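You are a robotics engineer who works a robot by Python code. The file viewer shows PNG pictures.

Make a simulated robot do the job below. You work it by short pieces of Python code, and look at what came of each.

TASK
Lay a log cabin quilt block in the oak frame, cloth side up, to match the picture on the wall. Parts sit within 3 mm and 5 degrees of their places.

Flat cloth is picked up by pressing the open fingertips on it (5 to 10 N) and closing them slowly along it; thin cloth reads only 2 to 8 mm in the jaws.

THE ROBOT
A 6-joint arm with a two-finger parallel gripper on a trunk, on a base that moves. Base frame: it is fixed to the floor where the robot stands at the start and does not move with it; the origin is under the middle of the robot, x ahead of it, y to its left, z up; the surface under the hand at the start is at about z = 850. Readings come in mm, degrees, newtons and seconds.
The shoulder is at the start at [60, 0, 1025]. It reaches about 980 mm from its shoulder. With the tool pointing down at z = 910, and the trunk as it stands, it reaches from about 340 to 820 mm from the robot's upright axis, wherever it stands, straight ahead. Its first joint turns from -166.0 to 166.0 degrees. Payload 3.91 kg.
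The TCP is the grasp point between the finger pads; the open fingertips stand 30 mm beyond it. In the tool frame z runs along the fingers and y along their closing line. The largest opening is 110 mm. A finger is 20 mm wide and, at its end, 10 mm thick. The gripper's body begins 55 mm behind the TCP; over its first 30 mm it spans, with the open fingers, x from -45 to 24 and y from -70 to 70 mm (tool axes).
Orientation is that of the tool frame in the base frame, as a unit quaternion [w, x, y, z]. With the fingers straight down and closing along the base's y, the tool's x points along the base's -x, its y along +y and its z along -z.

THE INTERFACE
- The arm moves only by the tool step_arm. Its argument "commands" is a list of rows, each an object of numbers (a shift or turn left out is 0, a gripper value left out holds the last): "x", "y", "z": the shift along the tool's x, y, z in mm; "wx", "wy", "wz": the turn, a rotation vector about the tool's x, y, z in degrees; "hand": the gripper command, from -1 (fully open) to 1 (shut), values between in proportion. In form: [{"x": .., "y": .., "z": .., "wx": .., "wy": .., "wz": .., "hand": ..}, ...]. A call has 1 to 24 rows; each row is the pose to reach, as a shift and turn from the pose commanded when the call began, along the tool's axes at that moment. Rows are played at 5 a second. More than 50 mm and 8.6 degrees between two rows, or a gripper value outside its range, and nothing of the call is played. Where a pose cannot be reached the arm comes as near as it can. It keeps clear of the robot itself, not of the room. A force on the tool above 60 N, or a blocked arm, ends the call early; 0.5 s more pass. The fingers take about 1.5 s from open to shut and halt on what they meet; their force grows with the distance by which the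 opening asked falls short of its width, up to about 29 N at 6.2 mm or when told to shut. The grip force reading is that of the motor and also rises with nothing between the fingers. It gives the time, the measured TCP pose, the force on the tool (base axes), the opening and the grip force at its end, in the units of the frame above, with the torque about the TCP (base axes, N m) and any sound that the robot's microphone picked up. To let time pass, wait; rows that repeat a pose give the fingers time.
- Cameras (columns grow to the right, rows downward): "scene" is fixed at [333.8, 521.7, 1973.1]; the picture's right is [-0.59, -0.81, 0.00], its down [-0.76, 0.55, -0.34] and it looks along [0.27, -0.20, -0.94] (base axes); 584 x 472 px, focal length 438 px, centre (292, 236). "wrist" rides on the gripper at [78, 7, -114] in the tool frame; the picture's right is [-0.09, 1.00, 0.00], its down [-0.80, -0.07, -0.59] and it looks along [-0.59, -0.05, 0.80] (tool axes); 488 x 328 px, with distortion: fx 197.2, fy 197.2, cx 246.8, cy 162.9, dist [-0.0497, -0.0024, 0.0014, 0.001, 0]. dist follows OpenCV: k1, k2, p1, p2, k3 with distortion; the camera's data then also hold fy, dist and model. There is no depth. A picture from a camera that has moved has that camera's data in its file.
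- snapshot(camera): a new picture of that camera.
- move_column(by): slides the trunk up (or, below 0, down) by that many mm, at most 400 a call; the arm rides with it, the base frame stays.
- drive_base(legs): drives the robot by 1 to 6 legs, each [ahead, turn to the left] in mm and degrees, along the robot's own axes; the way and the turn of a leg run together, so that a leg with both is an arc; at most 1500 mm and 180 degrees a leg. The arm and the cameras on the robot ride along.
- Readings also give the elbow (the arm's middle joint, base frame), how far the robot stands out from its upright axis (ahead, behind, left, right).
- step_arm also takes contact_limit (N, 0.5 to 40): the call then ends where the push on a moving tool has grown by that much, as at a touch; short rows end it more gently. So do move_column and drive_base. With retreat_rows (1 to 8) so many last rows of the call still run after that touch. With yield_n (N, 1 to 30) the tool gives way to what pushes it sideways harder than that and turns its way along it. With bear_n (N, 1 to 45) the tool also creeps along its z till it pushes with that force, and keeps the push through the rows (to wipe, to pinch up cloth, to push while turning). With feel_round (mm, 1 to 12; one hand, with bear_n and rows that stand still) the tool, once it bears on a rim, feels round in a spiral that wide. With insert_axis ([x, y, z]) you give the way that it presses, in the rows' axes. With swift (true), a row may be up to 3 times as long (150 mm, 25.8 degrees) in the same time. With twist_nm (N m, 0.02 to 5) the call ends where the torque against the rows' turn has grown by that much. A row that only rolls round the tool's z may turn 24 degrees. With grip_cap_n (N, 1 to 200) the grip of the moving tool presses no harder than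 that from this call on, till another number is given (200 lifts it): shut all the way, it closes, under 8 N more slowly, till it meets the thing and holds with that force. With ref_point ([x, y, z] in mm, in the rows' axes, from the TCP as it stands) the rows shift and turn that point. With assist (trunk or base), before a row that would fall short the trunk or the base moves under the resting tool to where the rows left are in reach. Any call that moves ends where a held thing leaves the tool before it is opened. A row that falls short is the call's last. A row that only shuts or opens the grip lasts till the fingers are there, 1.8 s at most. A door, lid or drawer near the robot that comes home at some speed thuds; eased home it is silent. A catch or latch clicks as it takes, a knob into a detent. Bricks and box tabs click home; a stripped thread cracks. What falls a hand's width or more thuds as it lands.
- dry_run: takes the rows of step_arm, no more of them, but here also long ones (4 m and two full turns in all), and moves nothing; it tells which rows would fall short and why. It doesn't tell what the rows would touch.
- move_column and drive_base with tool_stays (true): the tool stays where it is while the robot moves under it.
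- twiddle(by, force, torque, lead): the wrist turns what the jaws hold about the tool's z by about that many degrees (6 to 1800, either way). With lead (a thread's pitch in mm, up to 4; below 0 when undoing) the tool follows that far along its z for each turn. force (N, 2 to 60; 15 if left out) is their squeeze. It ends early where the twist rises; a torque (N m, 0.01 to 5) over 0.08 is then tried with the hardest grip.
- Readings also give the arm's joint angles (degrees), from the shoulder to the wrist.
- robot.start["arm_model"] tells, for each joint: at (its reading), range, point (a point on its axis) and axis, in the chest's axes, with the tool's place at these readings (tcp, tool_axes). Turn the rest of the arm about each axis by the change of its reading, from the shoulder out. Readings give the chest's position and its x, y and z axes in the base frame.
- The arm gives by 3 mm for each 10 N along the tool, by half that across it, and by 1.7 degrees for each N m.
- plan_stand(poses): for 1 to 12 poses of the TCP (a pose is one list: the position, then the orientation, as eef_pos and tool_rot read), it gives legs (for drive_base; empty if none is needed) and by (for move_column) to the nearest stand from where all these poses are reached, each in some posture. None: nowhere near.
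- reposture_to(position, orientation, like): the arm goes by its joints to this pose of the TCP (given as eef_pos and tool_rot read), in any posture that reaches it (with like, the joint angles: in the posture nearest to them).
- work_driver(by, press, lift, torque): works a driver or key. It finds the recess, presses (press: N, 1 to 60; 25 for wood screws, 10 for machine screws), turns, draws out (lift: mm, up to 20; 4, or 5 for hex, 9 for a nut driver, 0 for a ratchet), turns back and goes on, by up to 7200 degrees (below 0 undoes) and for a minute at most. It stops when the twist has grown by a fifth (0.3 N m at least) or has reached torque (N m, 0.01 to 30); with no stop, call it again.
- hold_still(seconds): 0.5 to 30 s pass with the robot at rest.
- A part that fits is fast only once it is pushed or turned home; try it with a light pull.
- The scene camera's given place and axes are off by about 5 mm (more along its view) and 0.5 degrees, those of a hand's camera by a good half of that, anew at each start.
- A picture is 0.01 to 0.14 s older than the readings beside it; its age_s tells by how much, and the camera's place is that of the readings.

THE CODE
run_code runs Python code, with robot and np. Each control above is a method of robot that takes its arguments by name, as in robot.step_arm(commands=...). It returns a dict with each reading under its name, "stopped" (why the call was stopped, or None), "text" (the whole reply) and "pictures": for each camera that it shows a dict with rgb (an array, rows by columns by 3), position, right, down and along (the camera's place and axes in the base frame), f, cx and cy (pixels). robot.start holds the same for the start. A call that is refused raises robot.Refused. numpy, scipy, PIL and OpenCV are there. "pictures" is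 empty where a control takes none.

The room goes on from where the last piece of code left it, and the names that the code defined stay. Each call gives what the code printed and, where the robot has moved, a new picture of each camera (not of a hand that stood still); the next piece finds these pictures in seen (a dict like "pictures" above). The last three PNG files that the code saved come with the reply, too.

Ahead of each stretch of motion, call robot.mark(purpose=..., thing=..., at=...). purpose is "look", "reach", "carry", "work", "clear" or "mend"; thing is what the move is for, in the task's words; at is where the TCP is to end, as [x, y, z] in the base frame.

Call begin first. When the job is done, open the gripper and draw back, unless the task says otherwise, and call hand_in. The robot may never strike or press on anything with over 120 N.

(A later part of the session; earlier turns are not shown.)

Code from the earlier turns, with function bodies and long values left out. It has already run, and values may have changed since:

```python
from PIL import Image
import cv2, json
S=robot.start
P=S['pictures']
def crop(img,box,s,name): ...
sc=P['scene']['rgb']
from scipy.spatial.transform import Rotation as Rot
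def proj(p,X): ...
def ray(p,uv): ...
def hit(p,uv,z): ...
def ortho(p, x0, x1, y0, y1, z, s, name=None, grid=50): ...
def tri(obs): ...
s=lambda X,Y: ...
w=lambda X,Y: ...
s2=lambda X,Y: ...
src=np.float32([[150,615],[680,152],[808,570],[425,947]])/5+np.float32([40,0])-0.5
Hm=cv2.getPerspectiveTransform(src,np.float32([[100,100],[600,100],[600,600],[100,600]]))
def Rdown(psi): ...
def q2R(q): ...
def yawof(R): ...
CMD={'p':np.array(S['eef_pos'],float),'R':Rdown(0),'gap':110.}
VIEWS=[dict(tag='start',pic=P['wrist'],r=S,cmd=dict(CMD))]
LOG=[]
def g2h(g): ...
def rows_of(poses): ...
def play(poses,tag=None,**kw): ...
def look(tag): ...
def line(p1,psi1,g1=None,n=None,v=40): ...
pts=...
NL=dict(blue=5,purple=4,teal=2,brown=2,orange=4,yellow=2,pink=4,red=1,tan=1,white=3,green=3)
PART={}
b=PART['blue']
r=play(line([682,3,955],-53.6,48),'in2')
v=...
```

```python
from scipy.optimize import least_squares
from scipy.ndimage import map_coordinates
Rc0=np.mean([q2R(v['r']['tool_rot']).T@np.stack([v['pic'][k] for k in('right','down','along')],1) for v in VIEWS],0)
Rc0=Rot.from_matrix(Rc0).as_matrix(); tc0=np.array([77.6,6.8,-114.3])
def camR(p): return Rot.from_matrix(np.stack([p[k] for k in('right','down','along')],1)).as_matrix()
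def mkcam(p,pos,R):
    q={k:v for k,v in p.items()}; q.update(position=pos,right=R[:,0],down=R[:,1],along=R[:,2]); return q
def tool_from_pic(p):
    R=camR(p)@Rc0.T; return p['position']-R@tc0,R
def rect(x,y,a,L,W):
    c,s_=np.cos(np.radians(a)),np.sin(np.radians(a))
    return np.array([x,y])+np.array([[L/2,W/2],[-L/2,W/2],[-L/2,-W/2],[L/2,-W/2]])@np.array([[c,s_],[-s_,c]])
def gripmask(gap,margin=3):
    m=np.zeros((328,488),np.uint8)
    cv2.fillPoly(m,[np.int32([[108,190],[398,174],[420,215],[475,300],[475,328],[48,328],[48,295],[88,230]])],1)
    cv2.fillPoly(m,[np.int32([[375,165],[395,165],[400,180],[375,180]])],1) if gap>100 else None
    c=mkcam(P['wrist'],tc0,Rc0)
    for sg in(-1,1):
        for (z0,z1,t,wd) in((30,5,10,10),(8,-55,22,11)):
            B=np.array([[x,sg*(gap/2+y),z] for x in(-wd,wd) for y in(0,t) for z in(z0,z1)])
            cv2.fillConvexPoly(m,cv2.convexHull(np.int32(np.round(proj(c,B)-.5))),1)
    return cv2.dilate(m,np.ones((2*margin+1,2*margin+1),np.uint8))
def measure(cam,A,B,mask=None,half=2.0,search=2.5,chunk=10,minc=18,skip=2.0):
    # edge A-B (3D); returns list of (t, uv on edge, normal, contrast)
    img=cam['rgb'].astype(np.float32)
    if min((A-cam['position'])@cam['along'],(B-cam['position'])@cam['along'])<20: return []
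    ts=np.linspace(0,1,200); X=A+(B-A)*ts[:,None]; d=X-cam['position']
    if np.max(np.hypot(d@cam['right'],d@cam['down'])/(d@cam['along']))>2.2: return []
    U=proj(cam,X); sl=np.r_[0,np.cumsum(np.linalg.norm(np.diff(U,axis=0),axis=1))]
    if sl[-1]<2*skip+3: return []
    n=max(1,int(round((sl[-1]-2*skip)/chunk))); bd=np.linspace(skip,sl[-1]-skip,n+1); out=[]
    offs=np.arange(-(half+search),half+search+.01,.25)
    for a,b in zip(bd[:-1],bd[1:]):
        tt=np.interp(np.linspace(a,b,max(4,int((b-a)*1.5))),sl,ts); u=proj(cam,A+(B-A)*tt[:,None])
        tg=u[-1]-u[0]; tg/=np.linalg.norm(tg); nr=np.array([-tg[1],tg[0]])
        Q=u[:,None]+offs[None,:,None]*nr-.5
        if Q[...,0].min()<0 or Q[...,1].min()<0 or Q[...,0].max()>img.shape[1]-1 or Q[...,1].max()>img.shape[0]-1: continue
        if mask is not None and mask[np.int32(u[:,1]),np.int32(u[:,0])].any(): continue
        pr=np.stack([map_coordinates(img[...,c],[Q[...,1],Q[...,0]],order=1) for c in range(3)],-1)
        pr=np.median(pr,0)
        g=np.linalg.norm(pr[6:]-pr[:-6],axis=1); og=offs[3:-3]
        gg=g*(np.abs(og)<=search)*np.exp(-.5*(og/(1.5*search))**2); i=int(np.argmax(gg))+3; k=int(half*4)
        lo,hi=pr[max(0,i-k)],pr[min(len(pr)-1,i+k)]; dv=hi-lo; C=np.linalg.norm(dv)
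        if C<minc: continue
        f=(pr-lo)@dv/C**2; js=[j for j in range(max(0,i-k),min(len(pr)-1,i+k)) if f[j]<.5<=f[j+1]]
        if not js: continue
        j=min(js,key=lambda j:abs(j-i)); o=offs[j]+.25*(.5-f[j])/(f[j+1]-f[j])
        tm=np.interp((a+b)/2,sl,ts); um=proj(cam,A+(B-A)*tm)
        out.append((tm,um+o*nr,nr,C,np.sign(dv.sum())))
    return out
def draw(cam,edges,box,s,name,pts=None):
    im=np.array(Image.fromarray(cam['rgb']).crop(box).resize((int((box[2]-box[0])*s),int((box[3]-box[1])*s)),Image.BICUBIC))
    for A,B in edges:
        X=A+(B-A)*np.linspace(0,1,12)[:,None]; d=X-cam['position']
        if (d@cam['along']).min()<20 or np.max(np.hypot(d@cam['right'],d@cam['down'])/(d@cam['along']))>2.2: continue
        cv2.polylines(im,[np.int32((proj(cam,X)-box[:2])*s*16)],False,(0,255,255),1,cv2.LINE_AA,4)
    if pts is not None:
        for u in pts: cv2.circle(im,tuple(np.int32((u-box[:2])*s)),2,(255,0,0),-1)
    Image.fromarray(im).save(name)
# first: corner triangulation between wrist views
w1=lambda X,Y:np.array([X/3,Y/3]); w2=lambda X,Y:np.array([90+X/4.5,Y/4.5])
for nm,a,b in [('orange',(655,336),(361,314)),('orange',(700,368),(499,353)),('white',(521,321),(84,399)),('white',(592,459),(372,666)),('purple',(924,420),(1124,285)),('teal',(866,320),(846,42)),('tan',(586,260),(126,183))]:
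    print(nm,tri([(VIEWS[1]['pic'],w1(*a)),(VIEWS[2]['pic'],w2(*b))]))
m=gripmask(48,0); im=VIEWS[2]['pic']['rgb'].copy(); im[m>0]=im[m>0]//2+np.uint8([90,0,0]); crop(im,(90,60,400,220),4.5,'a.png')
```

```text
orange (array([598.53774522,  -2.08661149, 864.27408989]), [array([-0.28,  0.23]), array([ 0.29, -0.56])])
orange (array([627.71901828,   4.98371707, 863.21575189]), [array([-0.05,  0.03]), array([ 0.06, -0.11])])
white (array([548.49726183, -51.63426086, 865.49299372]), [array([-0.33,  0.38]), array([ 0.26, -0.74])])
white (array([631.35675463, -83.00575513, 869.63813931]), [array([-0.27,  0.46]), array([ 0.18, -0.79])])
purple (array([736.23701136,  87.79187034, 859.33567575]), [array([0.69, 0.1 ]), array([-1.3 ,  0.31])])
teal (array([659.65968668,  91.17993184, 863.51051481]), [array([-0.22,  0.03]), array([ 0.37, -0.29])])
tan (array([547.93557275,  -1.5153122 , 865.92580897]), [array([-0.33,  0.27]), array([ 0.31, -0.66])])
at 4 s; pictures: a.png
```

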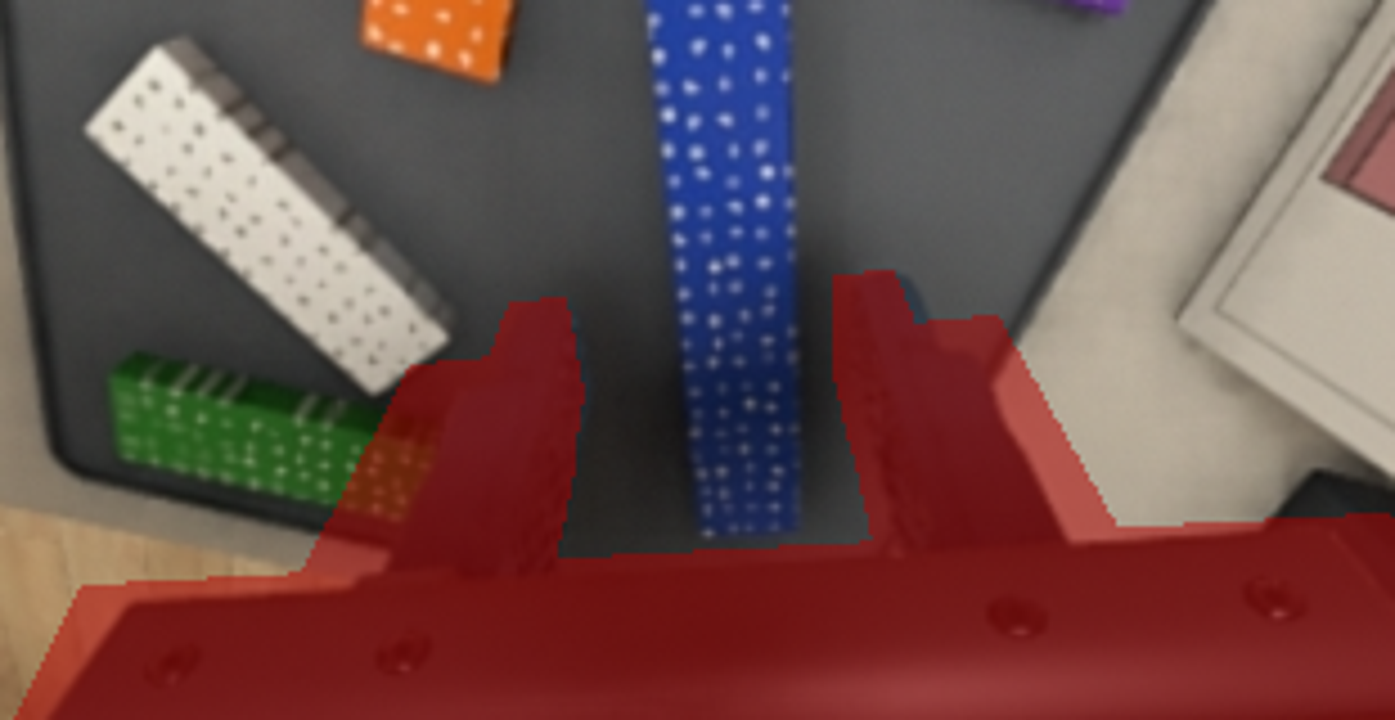

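```python
SCN=[dict(tag='scene0',pic=P['scene'])]
# parameter store: name -> [value, prior mean, prior sigma]
PR={}
def addp(n,v,sg,mean=None): PR[n]=[np.array(v,float).ravel(),np.array(v if mean is None else mean,float).ravel(),np.broadcast_to(np.array(sg,float),np.array(v,float).ravel().shape).copy()]
addp('wt',[0,-2.5,0],3,[0,0,0]); addp('wr',[0,0,0],.35); addp('st',[0,0,0],[5,5,10]); addp('sr',[0,0,0],.5)
addp('zt',[864],10); addp('h',[12],4); addp('c',[30],1); addp('g',[1.2],2); addp('bw',[0],.3); addp('bs',[0],.3)
for k,v in pts.items():
    X=hit(P['scene'],[s2(*a) for a in v],866)[:,:2]; addp('m_'+k,[*X.mean(0),PART[k][2]],[30,30,20])
addp('F',[482,425,-15],[30,30,10]); addp('Fz',[884],15); addp('Fi',[151],10); addp('Fo',[218],10); addp('Fd',[4],3)
def V(): return {k:v[0] for k,v in PR.items()}
def regview(v):
    p1,R1=tool_from_pic(v['pic']); p2,R2=np.array(v['r']['eef_pos'],float),q2R(v['r']['tool_rot'])
    v['p0']=(p1+p2)/2; v['R0']=Rot.from_matrix([R1,R2]).mean().as_matrix(); v['p1']=p1; v['p2']=p2
    v['mask']=gripmask(v['r']['finger_gap'],5)
    addp('v_'+v['tag'],np.zeros(6),[.6,.6,.6,.08,.08,.08])
def toolpose(v,x):
    d=x['v_'+v['tag']]; return v['p0']+d[:3],Rot.from_rotvec(d[3:],degrees=True).as_matrix()@v['R0']
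def camtool(x): return tc0+x['wt'],Rot.from_rotvec(x['wr'],degrees=True).as_matrix()@Rc0
def cam_of(v,x):
    if v['tag'].startswith('scene'):
        return mkcam(v['pic'],v['pic']['position']+x['st'],Rot.from_rotvec(x['sr'],degrees=True).as_matrix()@camR(v['pic']))
    p,R=toolpose(v,x); t,Rc=camtool(x); return mkcam(v['pic'],p+R@t,R@Rc)
def dims(k,x): return NL[k]*x['c'][0]-x['g'][0],x['c'][0]-x['g'][0]
def z3(C,z): return np.c_[C,np.full(len(C),z)]
def verts(o,x,v=None):
    if o.startswith('m_'):
        C=rect(*x[o],*dims(o[2:],x)); return np.r_[z3(C,x['zt'][0]),z3(C,x['zt'][0]-x['h'][0])]
    if o=='Fi':
        C=rect(*x['F'],x['Fi'][0],x['Fi'][0]); return np.r_[z3(C,x['Fz'][0]),z3(C,x['Fz'][0]-x['Fd'][0])]
    if o=='Fo':
        C=rect(*x['F'],x['Fo'][0],x['Fo'][0]); return np.r_[z3(C,x['Fz'][0]),z3(C,x['Fz'][0]-30)]
def vis_edges(o,Vx,cam,minside=3.0):
    out=[]
    for i in range(4):
        j=(i+1)%4; m=(Vx[i]+Vx[j])/2; n=m-Vx[:4].mean(0); n/=np.linalg.norm(n)
        if o=='Fi': n=-n
        side=(cam['position']-m)@n>0
        if not side: out.append((i,j,2.0)); continue
        mb=(Vx[i+4]+Vx[j+4])/2; tg=proj(cam,m+(Vx[j]-Vx[i])*.01)-proj(cam,m); tg/=np.linalg.norm(tg); dv=proj(cam,mb)-proj(cam,m); wpx=abs(dv[0]*tg[1]-dv[1]*tg[0])
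        if wpx>=minside:
            out.append((i,j,min(2.0,wpx/2)))
            if o!='Fo': out.append((i+4,j+4,min(2.0,wpx/2)))
        elif wpx<.7: out.append((i,j,2.0))
        elif o in('Fi','m_white','m_pink','m_yellow','m_tan','m_orange') : out.append((i,j,-2.0))
    return out
OBS={}
def observe(v,objs,search=2.5,extra=None):
    x=V(); cam=cam_of(v,x); L=[]
    for o in objs:
        Vx=verts(o,x,v)
        for i,j,hf in vis_edges(o,Vx,cam):
            wgt=.4 if hf<0 else 1
            for t,u,n,C,sg in measure(cam,Vx[i],Vx[j],v.get('mask'),half=abs(hf),search=min(search,max(1.2,abs(hf)*1.3)) if search<=2.5 else search):
                if extra and not extra(o,i,j,t,u): continue
                L.append((o,i,j,t,u,n,wgt*min(1,C/60),sg))
    OBS[v['tag']]=(v,L); v['objs']=objs
def resid_view(v,L,x):
    if not L: return np.zeros(0)
    cam=cam_of(v,x); Vs={o:verts(o,x,v) for o in set(l[0] for l in L)}
    X=np.array([Vs[l[0]][l[1]]*(1-l[3])+Vs[l[0]][l[2]]*l[3] for l in L]); U=np.array([l[4] for l in L]);N=np.array([l[5] for l in L])
    b=x['bs' if v['tag'].startswith('scene') else 'bw'][0]
    return (((U-proj(cam,X))*N).sum(1)+b*np.array([l[7] for l in L]))*np.array([l[6] for l in L])
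EXTRA=[]
def solve(free=None,tags=None,quiet=False):
    free=free or list(PR); tags=tags or list(OBS); x0=np.concatenate([PR[k][0] for k in free]); ix=np.cumsum([0]+[len(PR[k][0]) for k in free])
    def un(z):
        x=V(); x.update({k:z[a:b] for k,a,b in zip(free,ix[:-1],ix[1:])}); return x
    def f(z):
        x=un(z); r=np.concatenate([resid_view(*OBS[t],x) for t in tags])/.25
        r=np.sign(r)*np.sqrt(2*np.log1p(r*r/2))
        return np.concatenate([r]+[(x[k]-PR[k][1])/PR[k][2] for k in free]+[np.ravel(e(x)) for e in EXTRA])
    so=least_squares(f,x0,method='lm',max_nfev=25*len(x0),xtol=1e-7,ftol=1e-5); x=un(so.x)
    sd=np.sqrt(np.diag(np.linalg.inv(so.jac.T@so.jac))); SD={k:sd[a:b] for k,a,b in zip(free,ix[:-1],ix[1:])}
    for k in free: PR[k][0]=x[k].copy()
    if not quiet:
        print({t:(len(OBS[t][1]),round(float(1.48*np.median(np.abs(resid_view(*OBS[t],x)))),2)) for t in tags if OBS[t][1]})
    return SD
def show(SD,keys=None):
    for k in keys or SD: print(k,PR[k][0].round(2),'+-',SD[k].round(2) if k in SD else '')
def dshow(v,box,s,name):
    x=V(); cam=cam_of(v,x); E=[]
    for o in v['objs']:
        Vx=verts(o,x,v); E+=[(Vx[i],Vx[j]) for i,j,_ in vis_edges(o,Vx,cam,0)]
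    draw(cam,E,box,s,name,[l[4] for l in OBS[v['tag']][1]])
for v in VIEWS: regview(v)
MAT=['m_'+k for k in NL]
import time; t0=time.time()
for it,se in enumerate((4,2.5,2.5)):
    observe(SCN[0],MAT+['Fi','Fo'],se); observe(VIEWS[0],MAT+['Fi','Fo'],se)
    for v in VIEWS[1:]: observe(v,MAT,se)
    SD=solve()
show(SD); print(time.time()-t0)
dshow(VIEWS[2],(80,0,400,200),4.5,'a.png'); dshow(VIEWS[1],(130,0,400,200),5,'b.png'); dshow(VIEWS[0],(110,0,488,200),4,'c.png')
```

```text
{'scene0': (125, 0.1), 'start': (90, 0.17), 'in1': (101, 0.14), 'in2': (103, 0.24)}
{'scene0': (132, 0.1), 'start': (90, 0.12), 'in1': (87, 0.08), 'in2': (100, 0.13)}
{'scene0': (126, 0.1), 'start': (94, 0.12), 'in1': (102, 0.09), 'in2': (106, 0.11)}
wt [ 0.08 -3.56  0.43] +- [1.62 1.56 2.73]
wr [ 0.09  0.05 -0.11] +- [0.1  0.12 0.23]
st [ 1.25 -1.45  1.91] +- [4.02 3.77 5.38]
sr [0.15 0.   0.01] +- [0.19 0.22 0.23]
zt [867.17] +- [3.06]
h [12.1] +- [0.25]
c [29.88] +- [0.15]
g [0.66] +- [0.15]
bw [0.01] +- [0.04]
bs [-0.04] +- [0.04]
m_blue [697.86 -14.34 -53.88] +- [1.81 1.92 0.26]
m_purple [695.95 137.62 -71.32] +- [1.99 1.94 0.28]
m_teal [632.64 112.02 -72.13] +- [1.75 1.73 0.75]
m_brown [620.69 192.57 -75.05] +- [1.95 1.96 0.81]
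m_orange [595.39  58.01 -75.75] +- [1.53 1.51 0.27]
m_yellow [568.66 165.6  -71.29] +- [1.76 1.76 0.52]
m_pink [529.87 106.98 -74.79] +- [1.53 1.55 0.3 ]
m_red [498.49 197.19 -87.41] +- [ 1.78  1.79 19.91]
m_tan [532.7   12.74  82.21] +- [1.33 1.33 0.64]
m_white [592.75 -56.6  -22.13] +- [1.34 1.33 0.3 ]
m_green [ 610.73 -120.4    15.43] +- [1.36 1.37 0.54]
F [485.52 425.88 -15.18] +- [2.5  2.6  0.24]
Fz [883.41] +- [3.21]
Fi [150.93] +- [0.82]
Fo [219.65] +- [1.14]
Fd [4.] +- [3.]
v_start [ 0.31 -0.01 -0.04 -0.06 -0.04  0.01] +- [0.56 0.56 0.53 0.07 0.07 0.07]
v_in1 [-0.44  0.04  0.66  0.02  0.01  0.01] +- [0.42 0.42 0.44 0.07 0.07 0.06]
v_in2 [ 0.1  -0.01 -0.64  0.05 -0.03 -0.01] +- [0.53 0.53 0.49 0.07 0.08 0.06]
24.5128116607666
at 4 s; pictures: a.png, b.png, c.png
```

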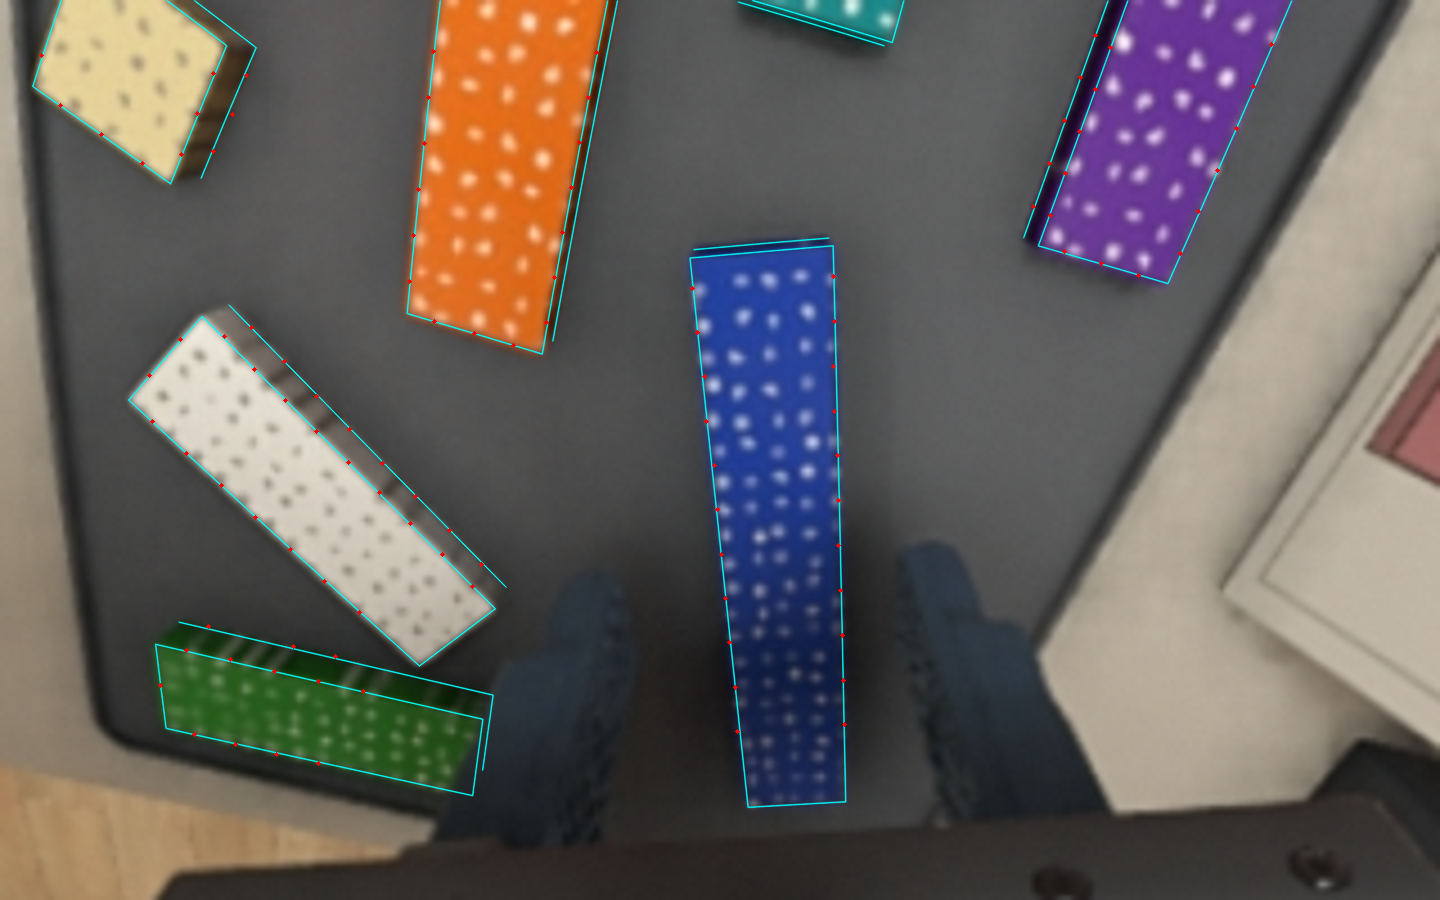

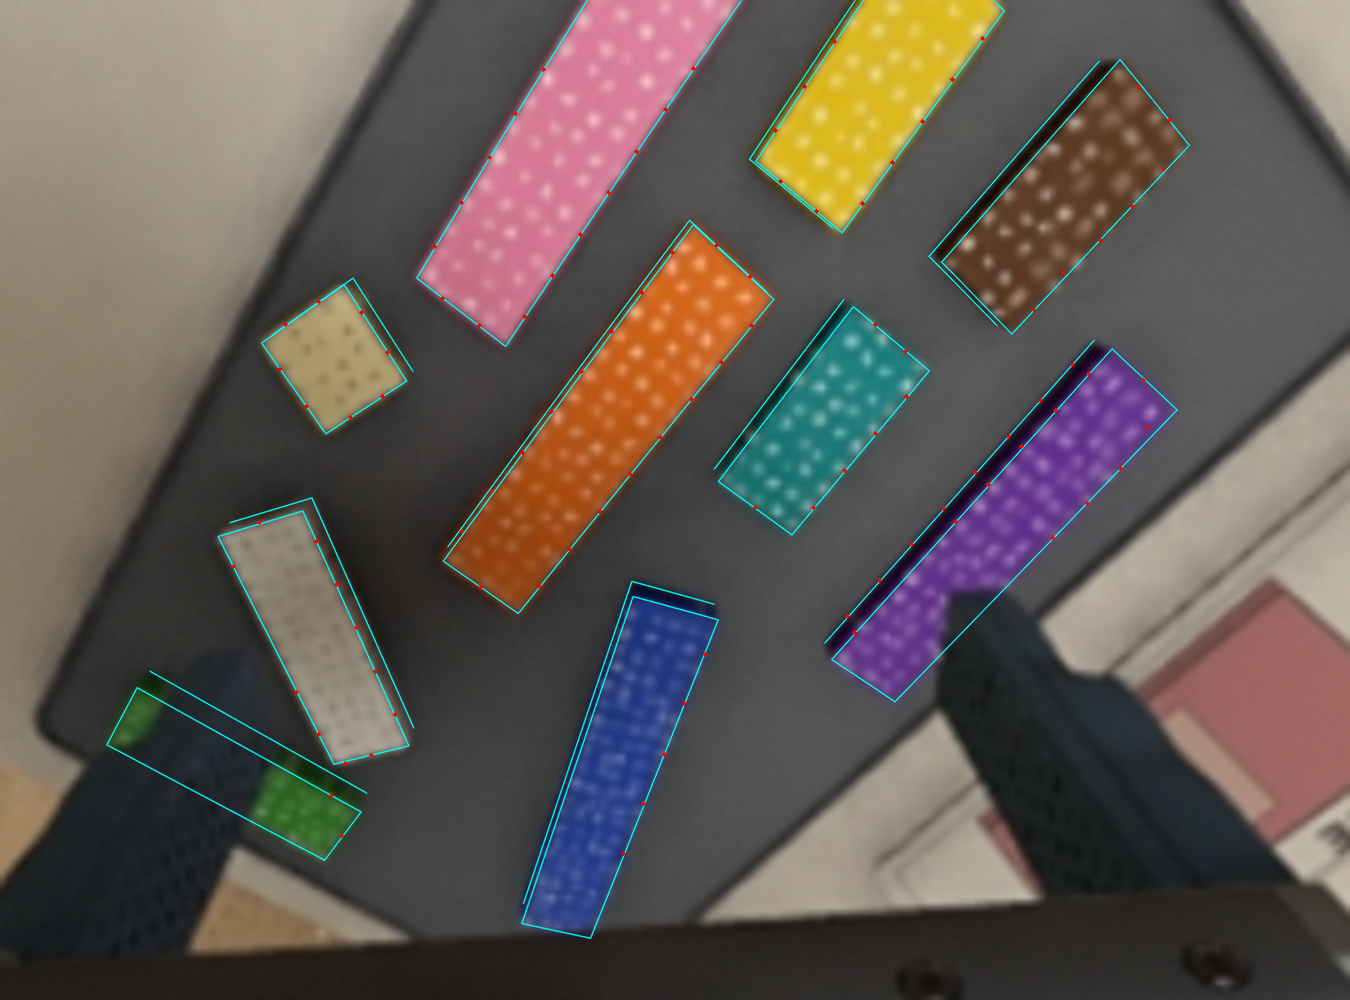

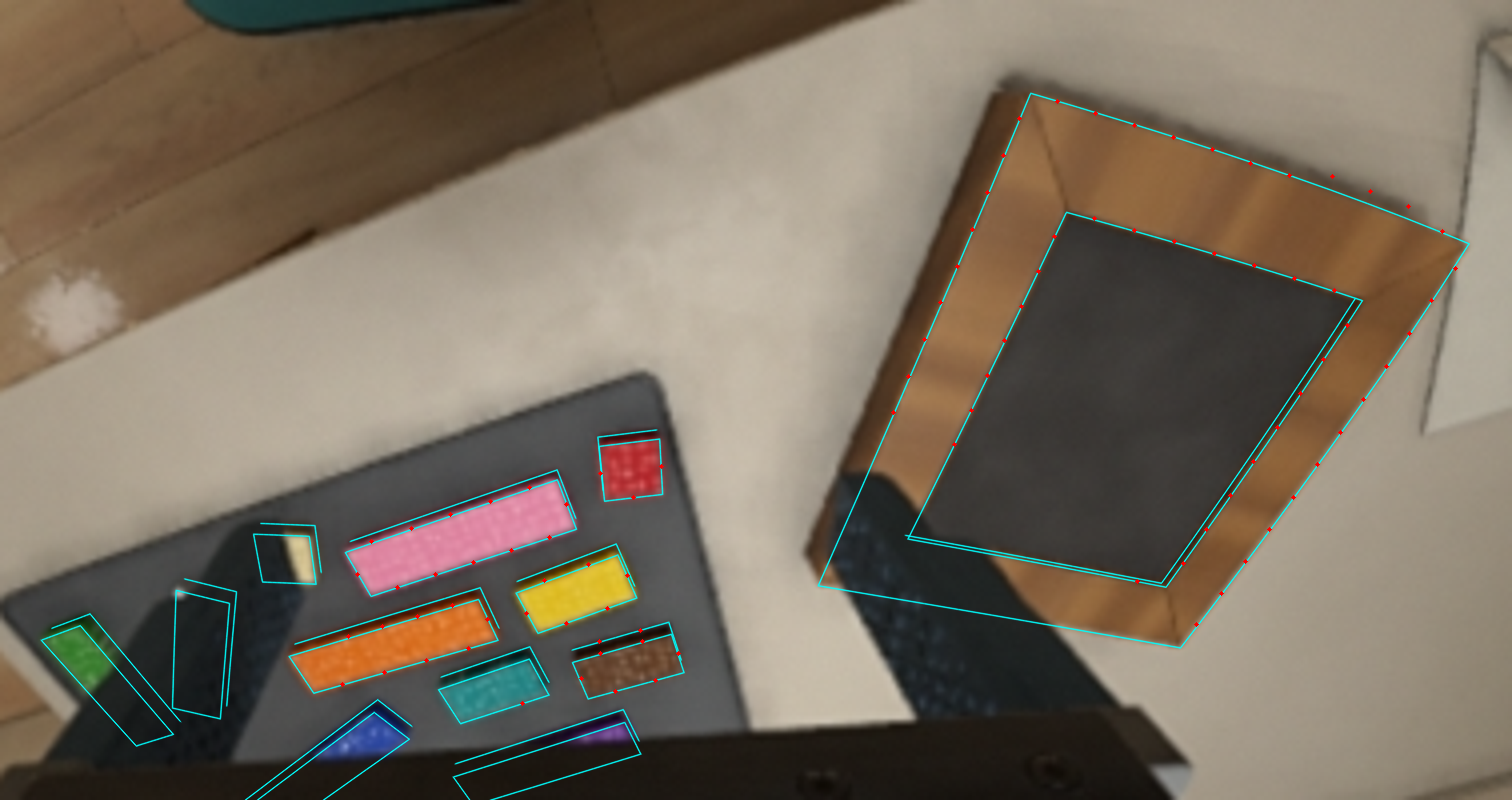

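```python
x=V(); t,Rc=camtool(x)
def fing_edges(gap):
    E=[]
    for sg in(-1,1):
        y0,y1=sg*gap/2,sg*(gap/2+10)
        E+=[(np.array(a,float),np.array(b,float)) for a,b in [((10,y0,30),(10,y1,30)),((10,y0,30),(-10,y0,30)),((10,y0,30),(10,y0,-20)),((-10,y0,30),(-10,y0,-20)),((10,y1,30),(10,y1,5))]]
    return E
def enh(im,g=.55): return np.uint8(255*(im/255.)**g)
ims=[]
for v,boxes in((VIEWS[0],[(140,115,200,185),(300,105,360,175)]),(VIEWS[1],[(140,115,200,185),(300,105,360,175)]),(VIEWS[2],[(180,115,240,185),(265,105,325,175)])):
    c=mkcam(v['pic'],t,Rc); c['rgb']=enh(c['rgb']); row=[]
    for b in boxes:
        draw(c,fing_edges(v['r']['finger_gap']),b,8,'tmp.png'); row.append(np.array(Image.open('tmp.png')))
    ims.append(np.vstack(row))
import os; os.remove('tmp.png')
Image.fromarray(np.hstack(ims)).save('a.png')
```

```text
at 4 s; pictures: a.png
```

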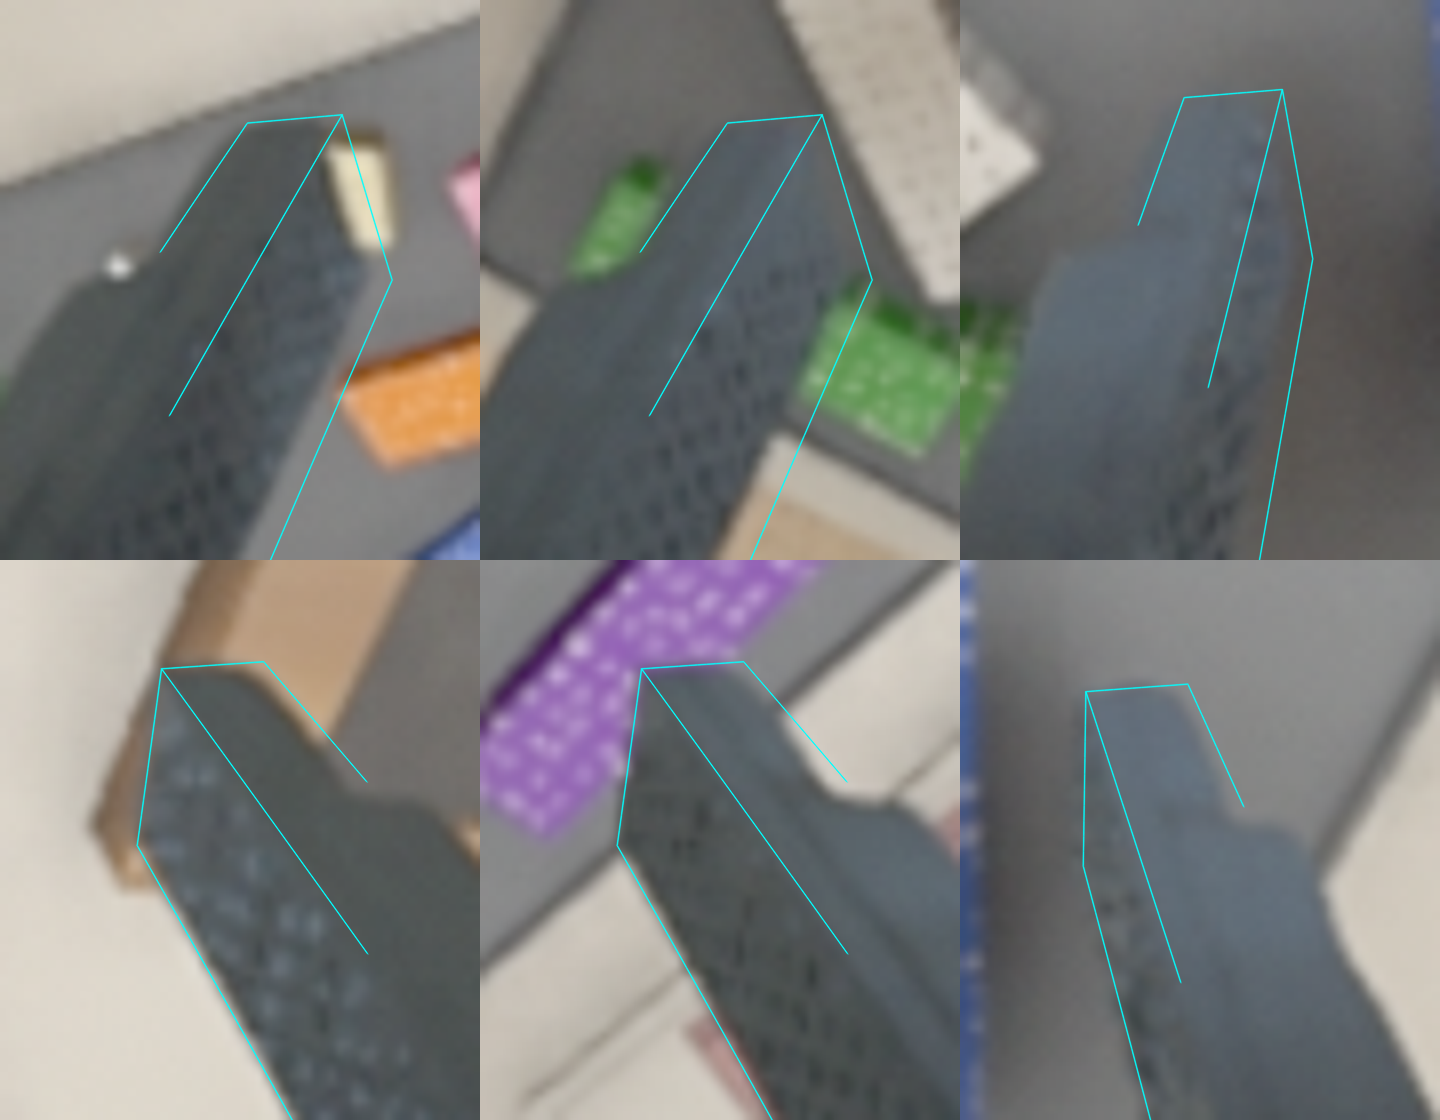

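```python
addp('fe',[1.0],1.5); addp('fx',[10],.4); addp('fz',[30],.4); addp('ft',[9],1.5)
_verts0=verts
def fverts(x,gap):
    out=[]
    for sg in(-1,1):
        y0,y1=sg*(gap/2+x['fe'][0]),sg*(gap/2+x['ft'][0]); w_,z=x['fx'][0],x['fz'][0]
        out+=[(w_,y0,z),(w_,y1,z),(-w_,y0,z),(-w_,y0,-10),(w_,y1,10)]
    return np.array(out)
def verts(o,x,v=None):
    if o=='fing':
        p,R=toolpose(v,x); return p+fverts(x,v['r']['finger_gap'])@R.T
    return _verts0(o,x,v)
FE=[(0,1),(0,2),(2,3),(1,4),(5,6),(5,7),(7,8),(6,9)]
def obs_fing(v,which=range(8),minc=25):
    x=V(); cam=cam_of(v,x); Vx=verts('fing',x,v); L=[l for l in OBS[v['tag']][1] if l[0]!='fing']
    for e in which:
        i,j=FE[e]
        for t,u,n,C,sg in measure(cam,Vx[i],Vx[j],None,half=2,search=2,chunk=6,minc=minc,skip=3): L.append(('fing',i,j,t,u,n,.7*min(1,C/60),sg))
    OBS[v['tag']]=(v,L)
PR['wt'][0][1]=-2.6
for it in range(2):
    for v in VIEWS: obs_fing(v,minc=15)
    SD=solve()
show(SD,['wt','wr','zt','h','c','g','fe','fx','fz','ft','m_blue','F','Fz','Fi'])
x=V()
for v in VIEWS:
    L=[l for l in OBS[v['tag']][1] if l[0]=='fing']; print([(l[1],l[2],round(l[3],1),round(r_/l[6],1)) for l,r_ in zip(L,resid_view(v,L,x))])
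```

```text
{'scene0': (126, 0.1), 'start': (116, 0.11), 'in1': (119, 0.09), 'in2': (116, 0.11)}
{'scene0': (126, 0.1), 'start': (116, 0.11), 'in1': (119, 0.09), 'in2': (114, 0.11)}
wt [-0.17 -2.16  0.48] +- [0.54 0.33 0.93]
wr [ 0.07  0.03 -0.04] +- [0.09 0.11 0.1 ]
zt [866.36] +- [1.29]
h [12.13] +- [0.25]
c [29.96] +- [0.12]
g [0.65] +- [0.15]
fe [1.1] +- [0.32]
fx [9.81] +- [0.14]
fz [30.] +- [0.4]
ft [10.12] +- [0.41]
m_blue [699.26 -13.93 -53.95] +- [0.96 1.08 0.16]
F [486.82 427.74 -15.24] +- [0.95 1.18 0.13]
Fz [882.75] +- [1.65]
Fi [151.36] +- [0.64]
[(0, 1, np.float64(0.5), np.float64(-0.1)), (0, 2, np.float64(0.2), np.float64(0.1)), (0, 2, np.float64(0.5), np.float64(0.1)), (0, 2, np.float64(0.7), np.float64(-0.1)), (2, 3, np.float64(0.2), np.float64(0.2)), (2, 3, np.float64(0.4), np.float64(0.1)), (2, 3, np.float64(0.6), np.float64(-0.1)), (2, 3, np.float64(0.7), np.float64(0.0)), (2, 3, np.float64(0.9), np.float64(-0.0)), (1, 4, np.float64(0.4), np.float64(-0.1)), (1, 4, np.float64(0.7), np.float64(-0.1)), (5, 6, np.float64(0.5), np.float64(0.1)), (5, 7, np.float64(0.2), np.float64(2.3)), (5, 7, np.float64(0.5), np.float64(-0.5)), (5, 7, np.float64(0.7), np.float64(-0.1)), (7, 8, np.float64(0.2), np.float64(0.1)), (7, 8, np.float64(0.4), np.float64(-0.0)), (7, 8, np.float64(0.6), np.float64(-0.0)), (7, 8, np.float64(0.7), np.float64(-0.0)), (7, 8, np.float64(0.9), np.float64(-0.0)), (6, 9, np.float64(0.4), np.float64(0.1)), (6, 9, np.float64(0.7), np.float64(0.0))]
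[(2, 3, np.float64(0.2), np.float64(0.0)), (2, 3, np.float64(0.4), np.float64(-0.2)), (2, 3, np.float64(0.6), np.float64(0.2)), (2, 3, np.float64(0.7), np.float64(0.1)), (2, 3, np.float64(0.9), np.float64(0.0)), (1, 4, np.float64(0.7), np.float64(1.5)), (5, 6, np.float64(0.5), np.float64(-0.0)), (5, 7, np.float64(0.2), np.float64(0.0)), (5, 7, np.float64(0.5), np.float64(0.0)), (5, 7, np.float64(0.7), np.float64(0.4)), (7, 8, np.float64(0.2), np.float64(-0.0)), (7, 8, np.float64(0.4), np.float64(-0.0)), (7, 8, np.float64(0.6), np.float64(-0.0)), (7, 8, np.float64(0.7), np.float64(0.1)), (7, 8, np.float64(0.9), np.float64(-0.1)), (6, 9, np.float64(0.4), np.float64(0.0)), (6, 9, np.float64(0.7), np.float64(-0.1))]
[(0, 2, np.float64(0.5), np.float64(-0.6)), (2, 3, np.float64(0.2), np.float64(-0.5)), (5, 6, np.float64(0.5), np.float64(-0.3)), (5, 7, np.float64(0.2), np.float64(-1.4)), (5, 7, np.float64(0.5), np.float64(-3.2)), (7, 8, np.float64(0.7), np.float64(-0.1)), (7, 8, np.float64(0.8), np.float64(0.3)), (6, 9, np.float64(0.5), np.float64(-0.3))]
at 4 s; pictures: none, as the robot has not moved
```

```python
def report(v):
    x=V(); p,R=toolpose(v,x)
    print(v['tag'],'fit',p.round(2),round(yawof(R),2),'fit-cmd',(p-v['cmd']['p']).round(2),'rot',Rot.from_matrix(R@v['cmd']['R'].T).as_rotvec(degrees=True).round(2),'| pic-fit',(v['p1']-p).round(1),'eef-fit',(v['p2']-p).round(1))
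    return p,R
for v in VIEWS: report(v)
b=PR['m_blue'][0]
robot.mark(purpose='reach',thing='blue strip',at=[float(b[0]),float(b[1]),890.5])
r=play(line([b[0],b[1],890.5],b[2],44,n=7),'blue_pre'); v=look('blue_pre'); regview(v)
observe(v,MAT,3.5); SD=solve(['v_blue_pre'],['blue_pre']); observe(v,MAT); SD=solve(); p,R=report(v)
show(SD,['wt','wr','zt','h','c','g','m_blue'])
print('blue in tool',R.T@(np.r_[PR['m_blue'][0][:2],PR['zt'][0]]-p), PR['m_blue'][0][2]-yawof(R))
dshow(v,(110,0,400,200),5,'a.png')
```

```text
start fit [ 415.35  166.94 1117.55] -0.02 fit-cmd [ 0.65 -0.76  0.25] rot [-0.06  0.02 -0.02] | pic-fit [-0.2 -0.6  0.1] eef-fit [-0.7  0.8 -0.2]
in1 fit [ 592.5    61.43 1049.75] -32.88 fit-cmd [ 2.5  -0.57 -0.25] rot [-0.25  0.08  0.12] | pic-fit [ 0.2 -0.  -0.9] eef-fit [ 0.8  0.1 -0.6]
in2 fit [682.39   3.27 954.18] -53.46 fit-cmd [ 0.39  0.27 -0.82] rot [-0.02  0.2   0.14] | pic-fit [ 0.5 -0.2  0.9] eef-fit [-0.6 -0.1  0.7]
blue_pre t 5.7 stop None pos [699.6, -13.7, 890.6] err [0.3 0.2 0.1] rot err [-0.05  0.15  0.05] F [0.7, 0.6, 0.8] gap 44.2 grip 0.1 {}
{'blue_pre': (103, 0.24)}
{'scene0': (126, 0.12), 'start': (116, 0.11), 'in1': (119, 0.1), 'in2': (114, 0.11), 'blue_pre': (103, 0.16)}
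blue_pre fit [700.44 -13.49 890.66] -53.93 fit-cmd [1.17 0.44 0.16] rot [0.05 0.14 0.02] | pic-fit [ 0.2 -0.  -0.8] eef-fit [-0.8 -0.2 -0.1]
wt [-0.35 -2.36  0.3 ] +- [0.51 0.28 0.93]
wr [-0.    0.12 -0.05] +- [0.08 0.1  0.1 ]
zt [865.85] +- [1.13]
h [12.08] +- [0.12]
c [30.03] +- [0.09]
g [0.72] +- [0.11]
m_blue [699.03 -13.59 -53.89] +- [0.54 0.55 0.12]
blue in tool [ 0.69506614 -1.16343584 24.80921468] 0.04525045205324574
at 6 s; pictures: scene, wrist, a.png
```

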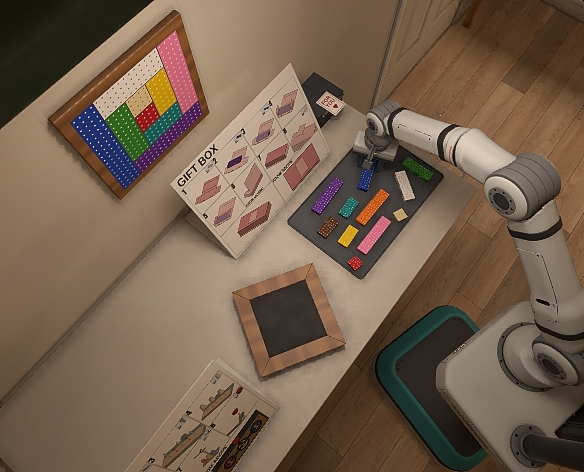

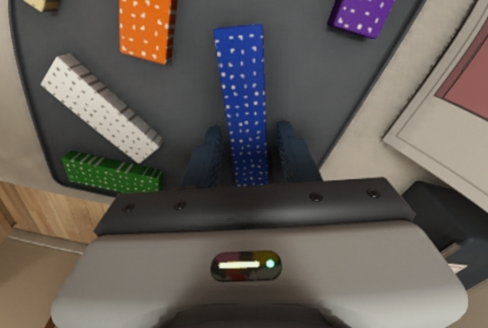

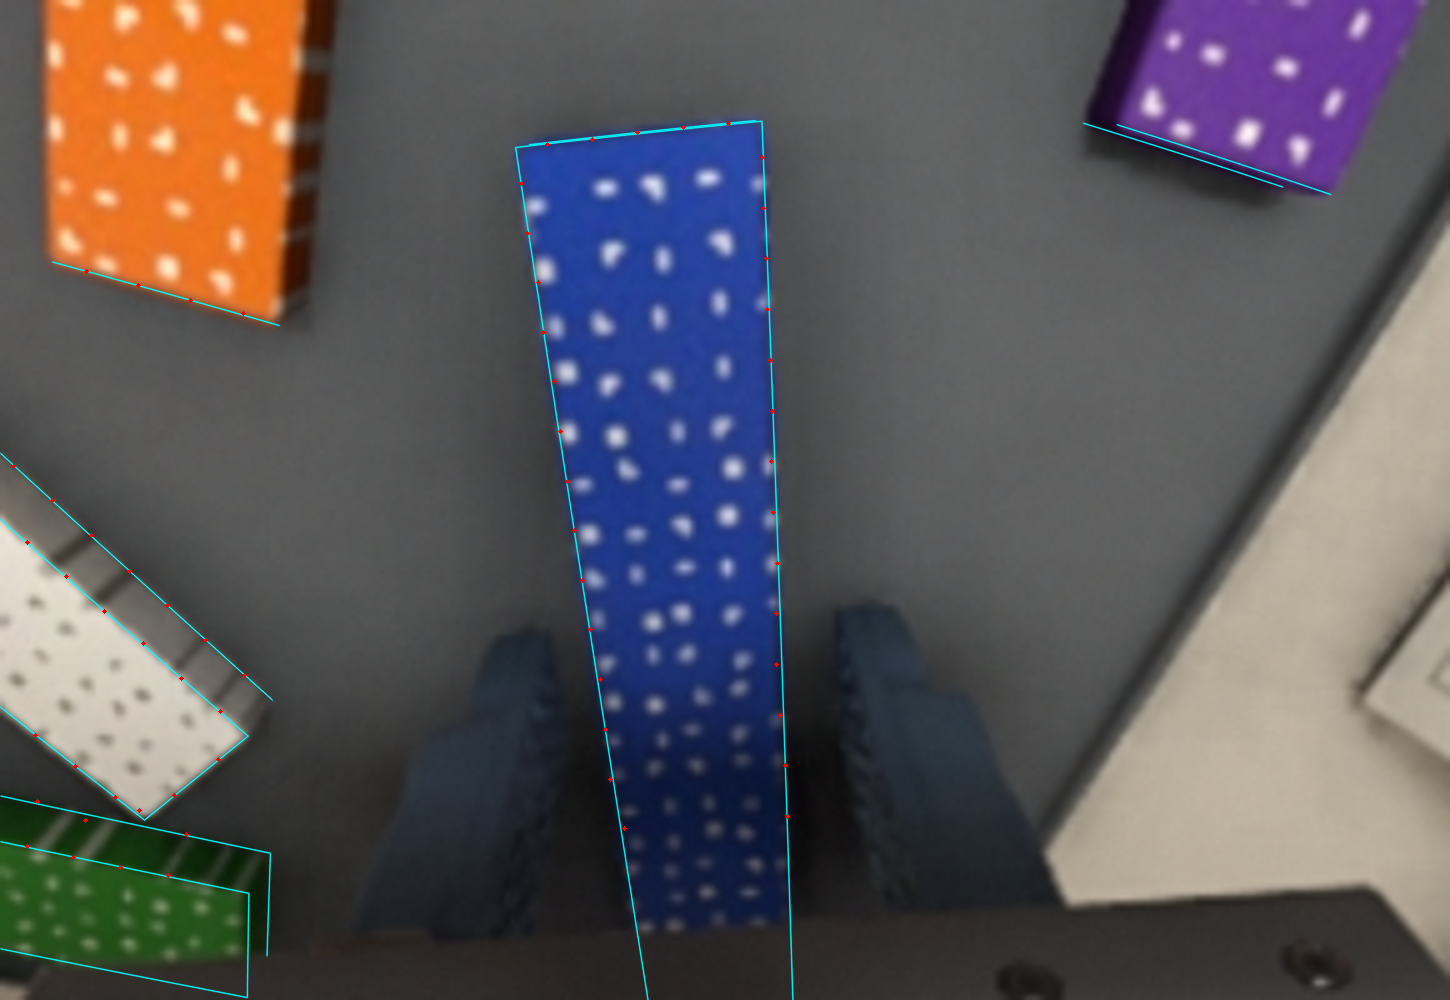

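```python
def arc(p1,psi1,ztop,g1=None,up=15,down=0,vmax=45,gfrom=0.2):
    p0=CMD['p'];psi0=yawof(CMD['R']);p1=np.array(p1,float)
    psi0=psi0+360*np.round((CMD.get('psi',psi0)-psi0)/360)
    # quintic Bezier: leaves upward, comes in from above
    h0=max(ztop-p0[2],up); h1=max(ztop-p1[2],down); Z=np.array([0,0,1.])
    C=np.array([p0,p0+Z*h0*.9,p0+Z*h0*1.15+(p1-p0)*[.15,.15,0],p1+Z*h1*1.15-(p1-p0)*[.15,.15,0],p1+Z*h1*.8,p1]); A=np.array([0,0,.1,.9,1,1])
    from scipy.special import comb
    t=np.linspace(0,1,400)[:,None]; Bz=np.hstack([comb(5,k)*t**k*(1-t)**(5-k) for k in range(6)])
    X=Bz@C; a=psi0+(psi1-psi0)*(Bz@A)
    ds=np.maximum(np.linalg.norm(np.diff(X,axis=0),axis=1)/vmax,np.abs(np.diff(a))/7.8); sl=np.r_[0,np.cumsum(ds)]
    for n in range(4,25):
        k=np.arange(n); vv=np.minimum(1,np.minimum((k+.6)/3,(n-k-.6)/3.5))
        if vv.sum()>=sl[-1]: break
    s=np.cumsum(vv)/vv.sum()*sl[-1]; out=[]
    for i,si in enumerate(s):
        out.append((np.array([np.interp(si,sl,X[:,c]) for c in range(3)]),float(np.interp(si,sl,a)),g1 if (g1 is not None and si/sl[-1]>gfrom) else None))
    return out
def here(g): return (CMD['p'].copy(),CMD['R'],g)
r=play([here(22)],'blue_close'); print(r['text']); vb=look('blue_close')
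crop(vb['pic']['rgb'],(170,10,330,200),6,'a.png')
```

```text
blue_close t 7.0 stop None pos [700.3, -12.9, 890.9] err [1.  1.  0.4] rot err [-0.05  0.15  0.05] F [0.9, 0.7, 0.9] gap 28.4 grip 28.6 {'mean force': [-0.11, 0.09, 0.1]}
time_s: 7.0
eef_pos: [700.3, -12.9, 890.9]
tool_rot: [-0.001, 0.453, 0.891, -0.001]
contact_force: [0.9, 0.7, 0.9]
mean force: [-0.11, 0.09, 0.1]
torque: [-0.03, 0.0, 0.02]
finger_gap: 28.4
grip_force: 28.6
joint angles: [1.2, 46.1, 0.0, 78.4, -0.1, 55.7, 52.8]
elbow: [374.8, -5.6, 1272.9]
joints allow a turn about the tool's z of: [120.0, -220.0]
trunk travel left (down, up): [-450.0, 160.0]
robot x, y, heading: [0.5, -0.9, -0.1]
stands out: [760.0, 260.0, 263.0, 263.0]
chest position: [0.9, -0.3, 1024.9]
chest axes: [[1.0, 0.0, -0.0002], [0.0, 1.0, 0.0], [0.0002, 0.0, 1.0]]
at 7 s; pictures: scene, wrist, a.png
```

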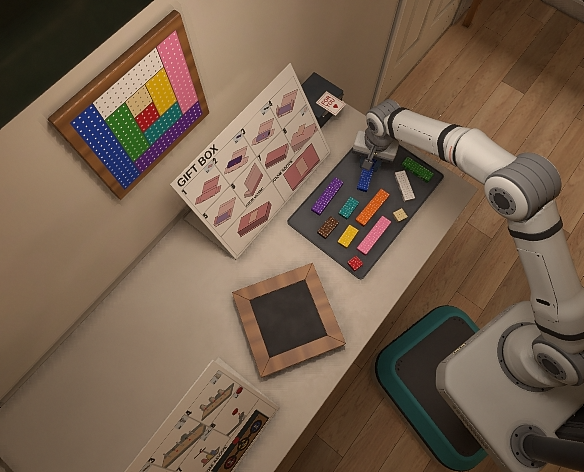

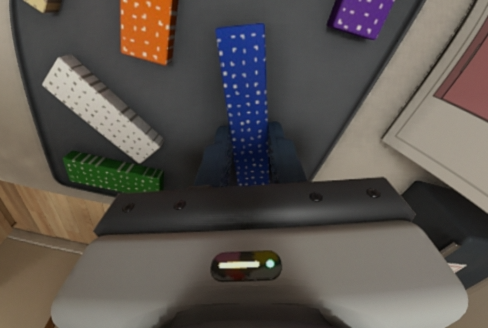

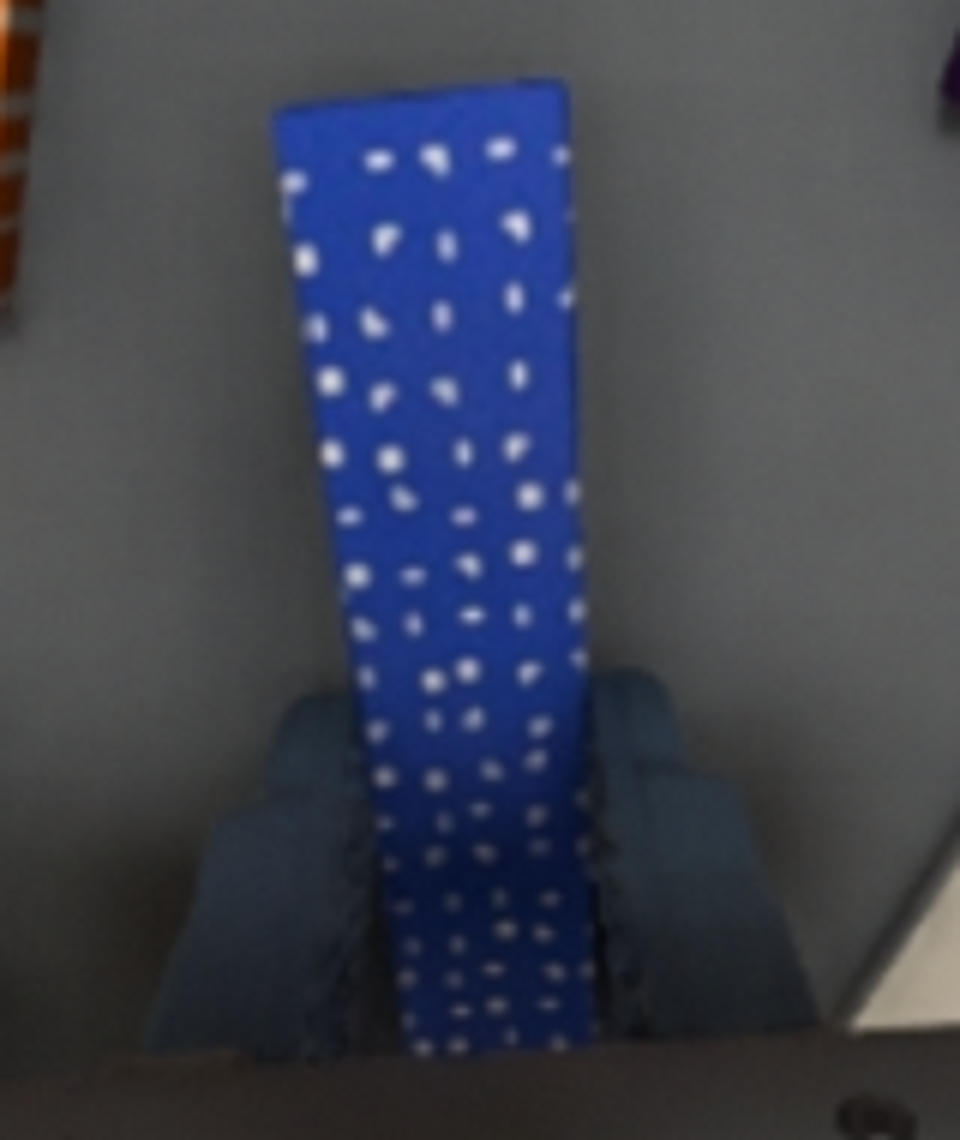

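```python
def f2w(u,l,x=None):
    x=x or V(); F=x['F']; a=np.radians(F[2]); return F[:2]+u*np.array([np.cos(a),np.sin(a)])+l*np.array([-np.sin(a),np.cos(a)])
def w2f(p,x=None):
    x=x or V(); F=x['F']; a=np.radians(F[2]); d=np.asarray(p)[...,:2]-F[:2]; return np.stack([d@np.array([np.cos(a),np.sin(a)]),d@np.array([-np.sin(a),np.cos(a)])],-1)
# place of each tile: (up, left) from the frame's middle, heading of its long side from the frame's up
GOAL=dict(blue=(0,60,0),purple=(-60,-15,-90),green=(0,30,0),teal=(-30,-15,-90),red=(0,0,0),tan=(30,0,0),yellow=(15,-30,0),white=(60,0,-90),pink=(15,-60,0))
tg=f2w(0,60); print(tg)
pa=arc([tg[0]+4,tg[1]-12,975],PR['F'][0][2],965,up=40,down=0)
print(len(pa),[tuple(np.round(p[0]).astype(int)) for p in pa])
robot.mark(purpose='carry',thing='blue strip',at=[float(tg[0]),float(tg[1]),915])
r=play(pa,'blue_h1'); v=look('blue_h1')
crop(v['pic']['rgb'],(60,0,400,200),4.2,'a.png')
```

```text
[502.3070628  486.18344001]
16 [(np.int64(699), np.int64(-13), np.int64(899)), (np.int64(696), np.int64(-5), np.int64(920)), (np.int64(684), np.int64(25), np.int64(940)), (np.int64(669), np.int64(64), np.int64(952)), (np.int64(653), np.int64(104), np.int64(959)), (np.int64(637), np.int64(144), np.int64(964)), (np.int64(621), np.int64(184), np.int64(967)), (np.int64(605), np.int64(225), np.int64(970)), (np.int64(589), np.int64(265), np.int64(972)), (np.int64(573), np.int64(305), np.int64(973)), (np.int64(557), np.int64(346), np.int64(974)), (np.int64(541), np.int64(386), np.int64(975)), (np.int64(526), np.int64(426), np.int64(975)), (np.int64(515), np.int64(453), np.int64(975)), (np.int64(508), np.int64(470), np.int64(975)), (np.int64(506), np.int64(474), np.int64(975))]
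blue_h1 t 10.7 stop None pos [507.4, 472.1, 976.2] err [ 1.1 -2.1  1.2] rot err [ 0.16  0.33 -0.04] F [-0.2, -0.3, -0.3] gap 28.4 grip 29.2 {}
at 11 s; pictures: scene, wrist, a.png
```

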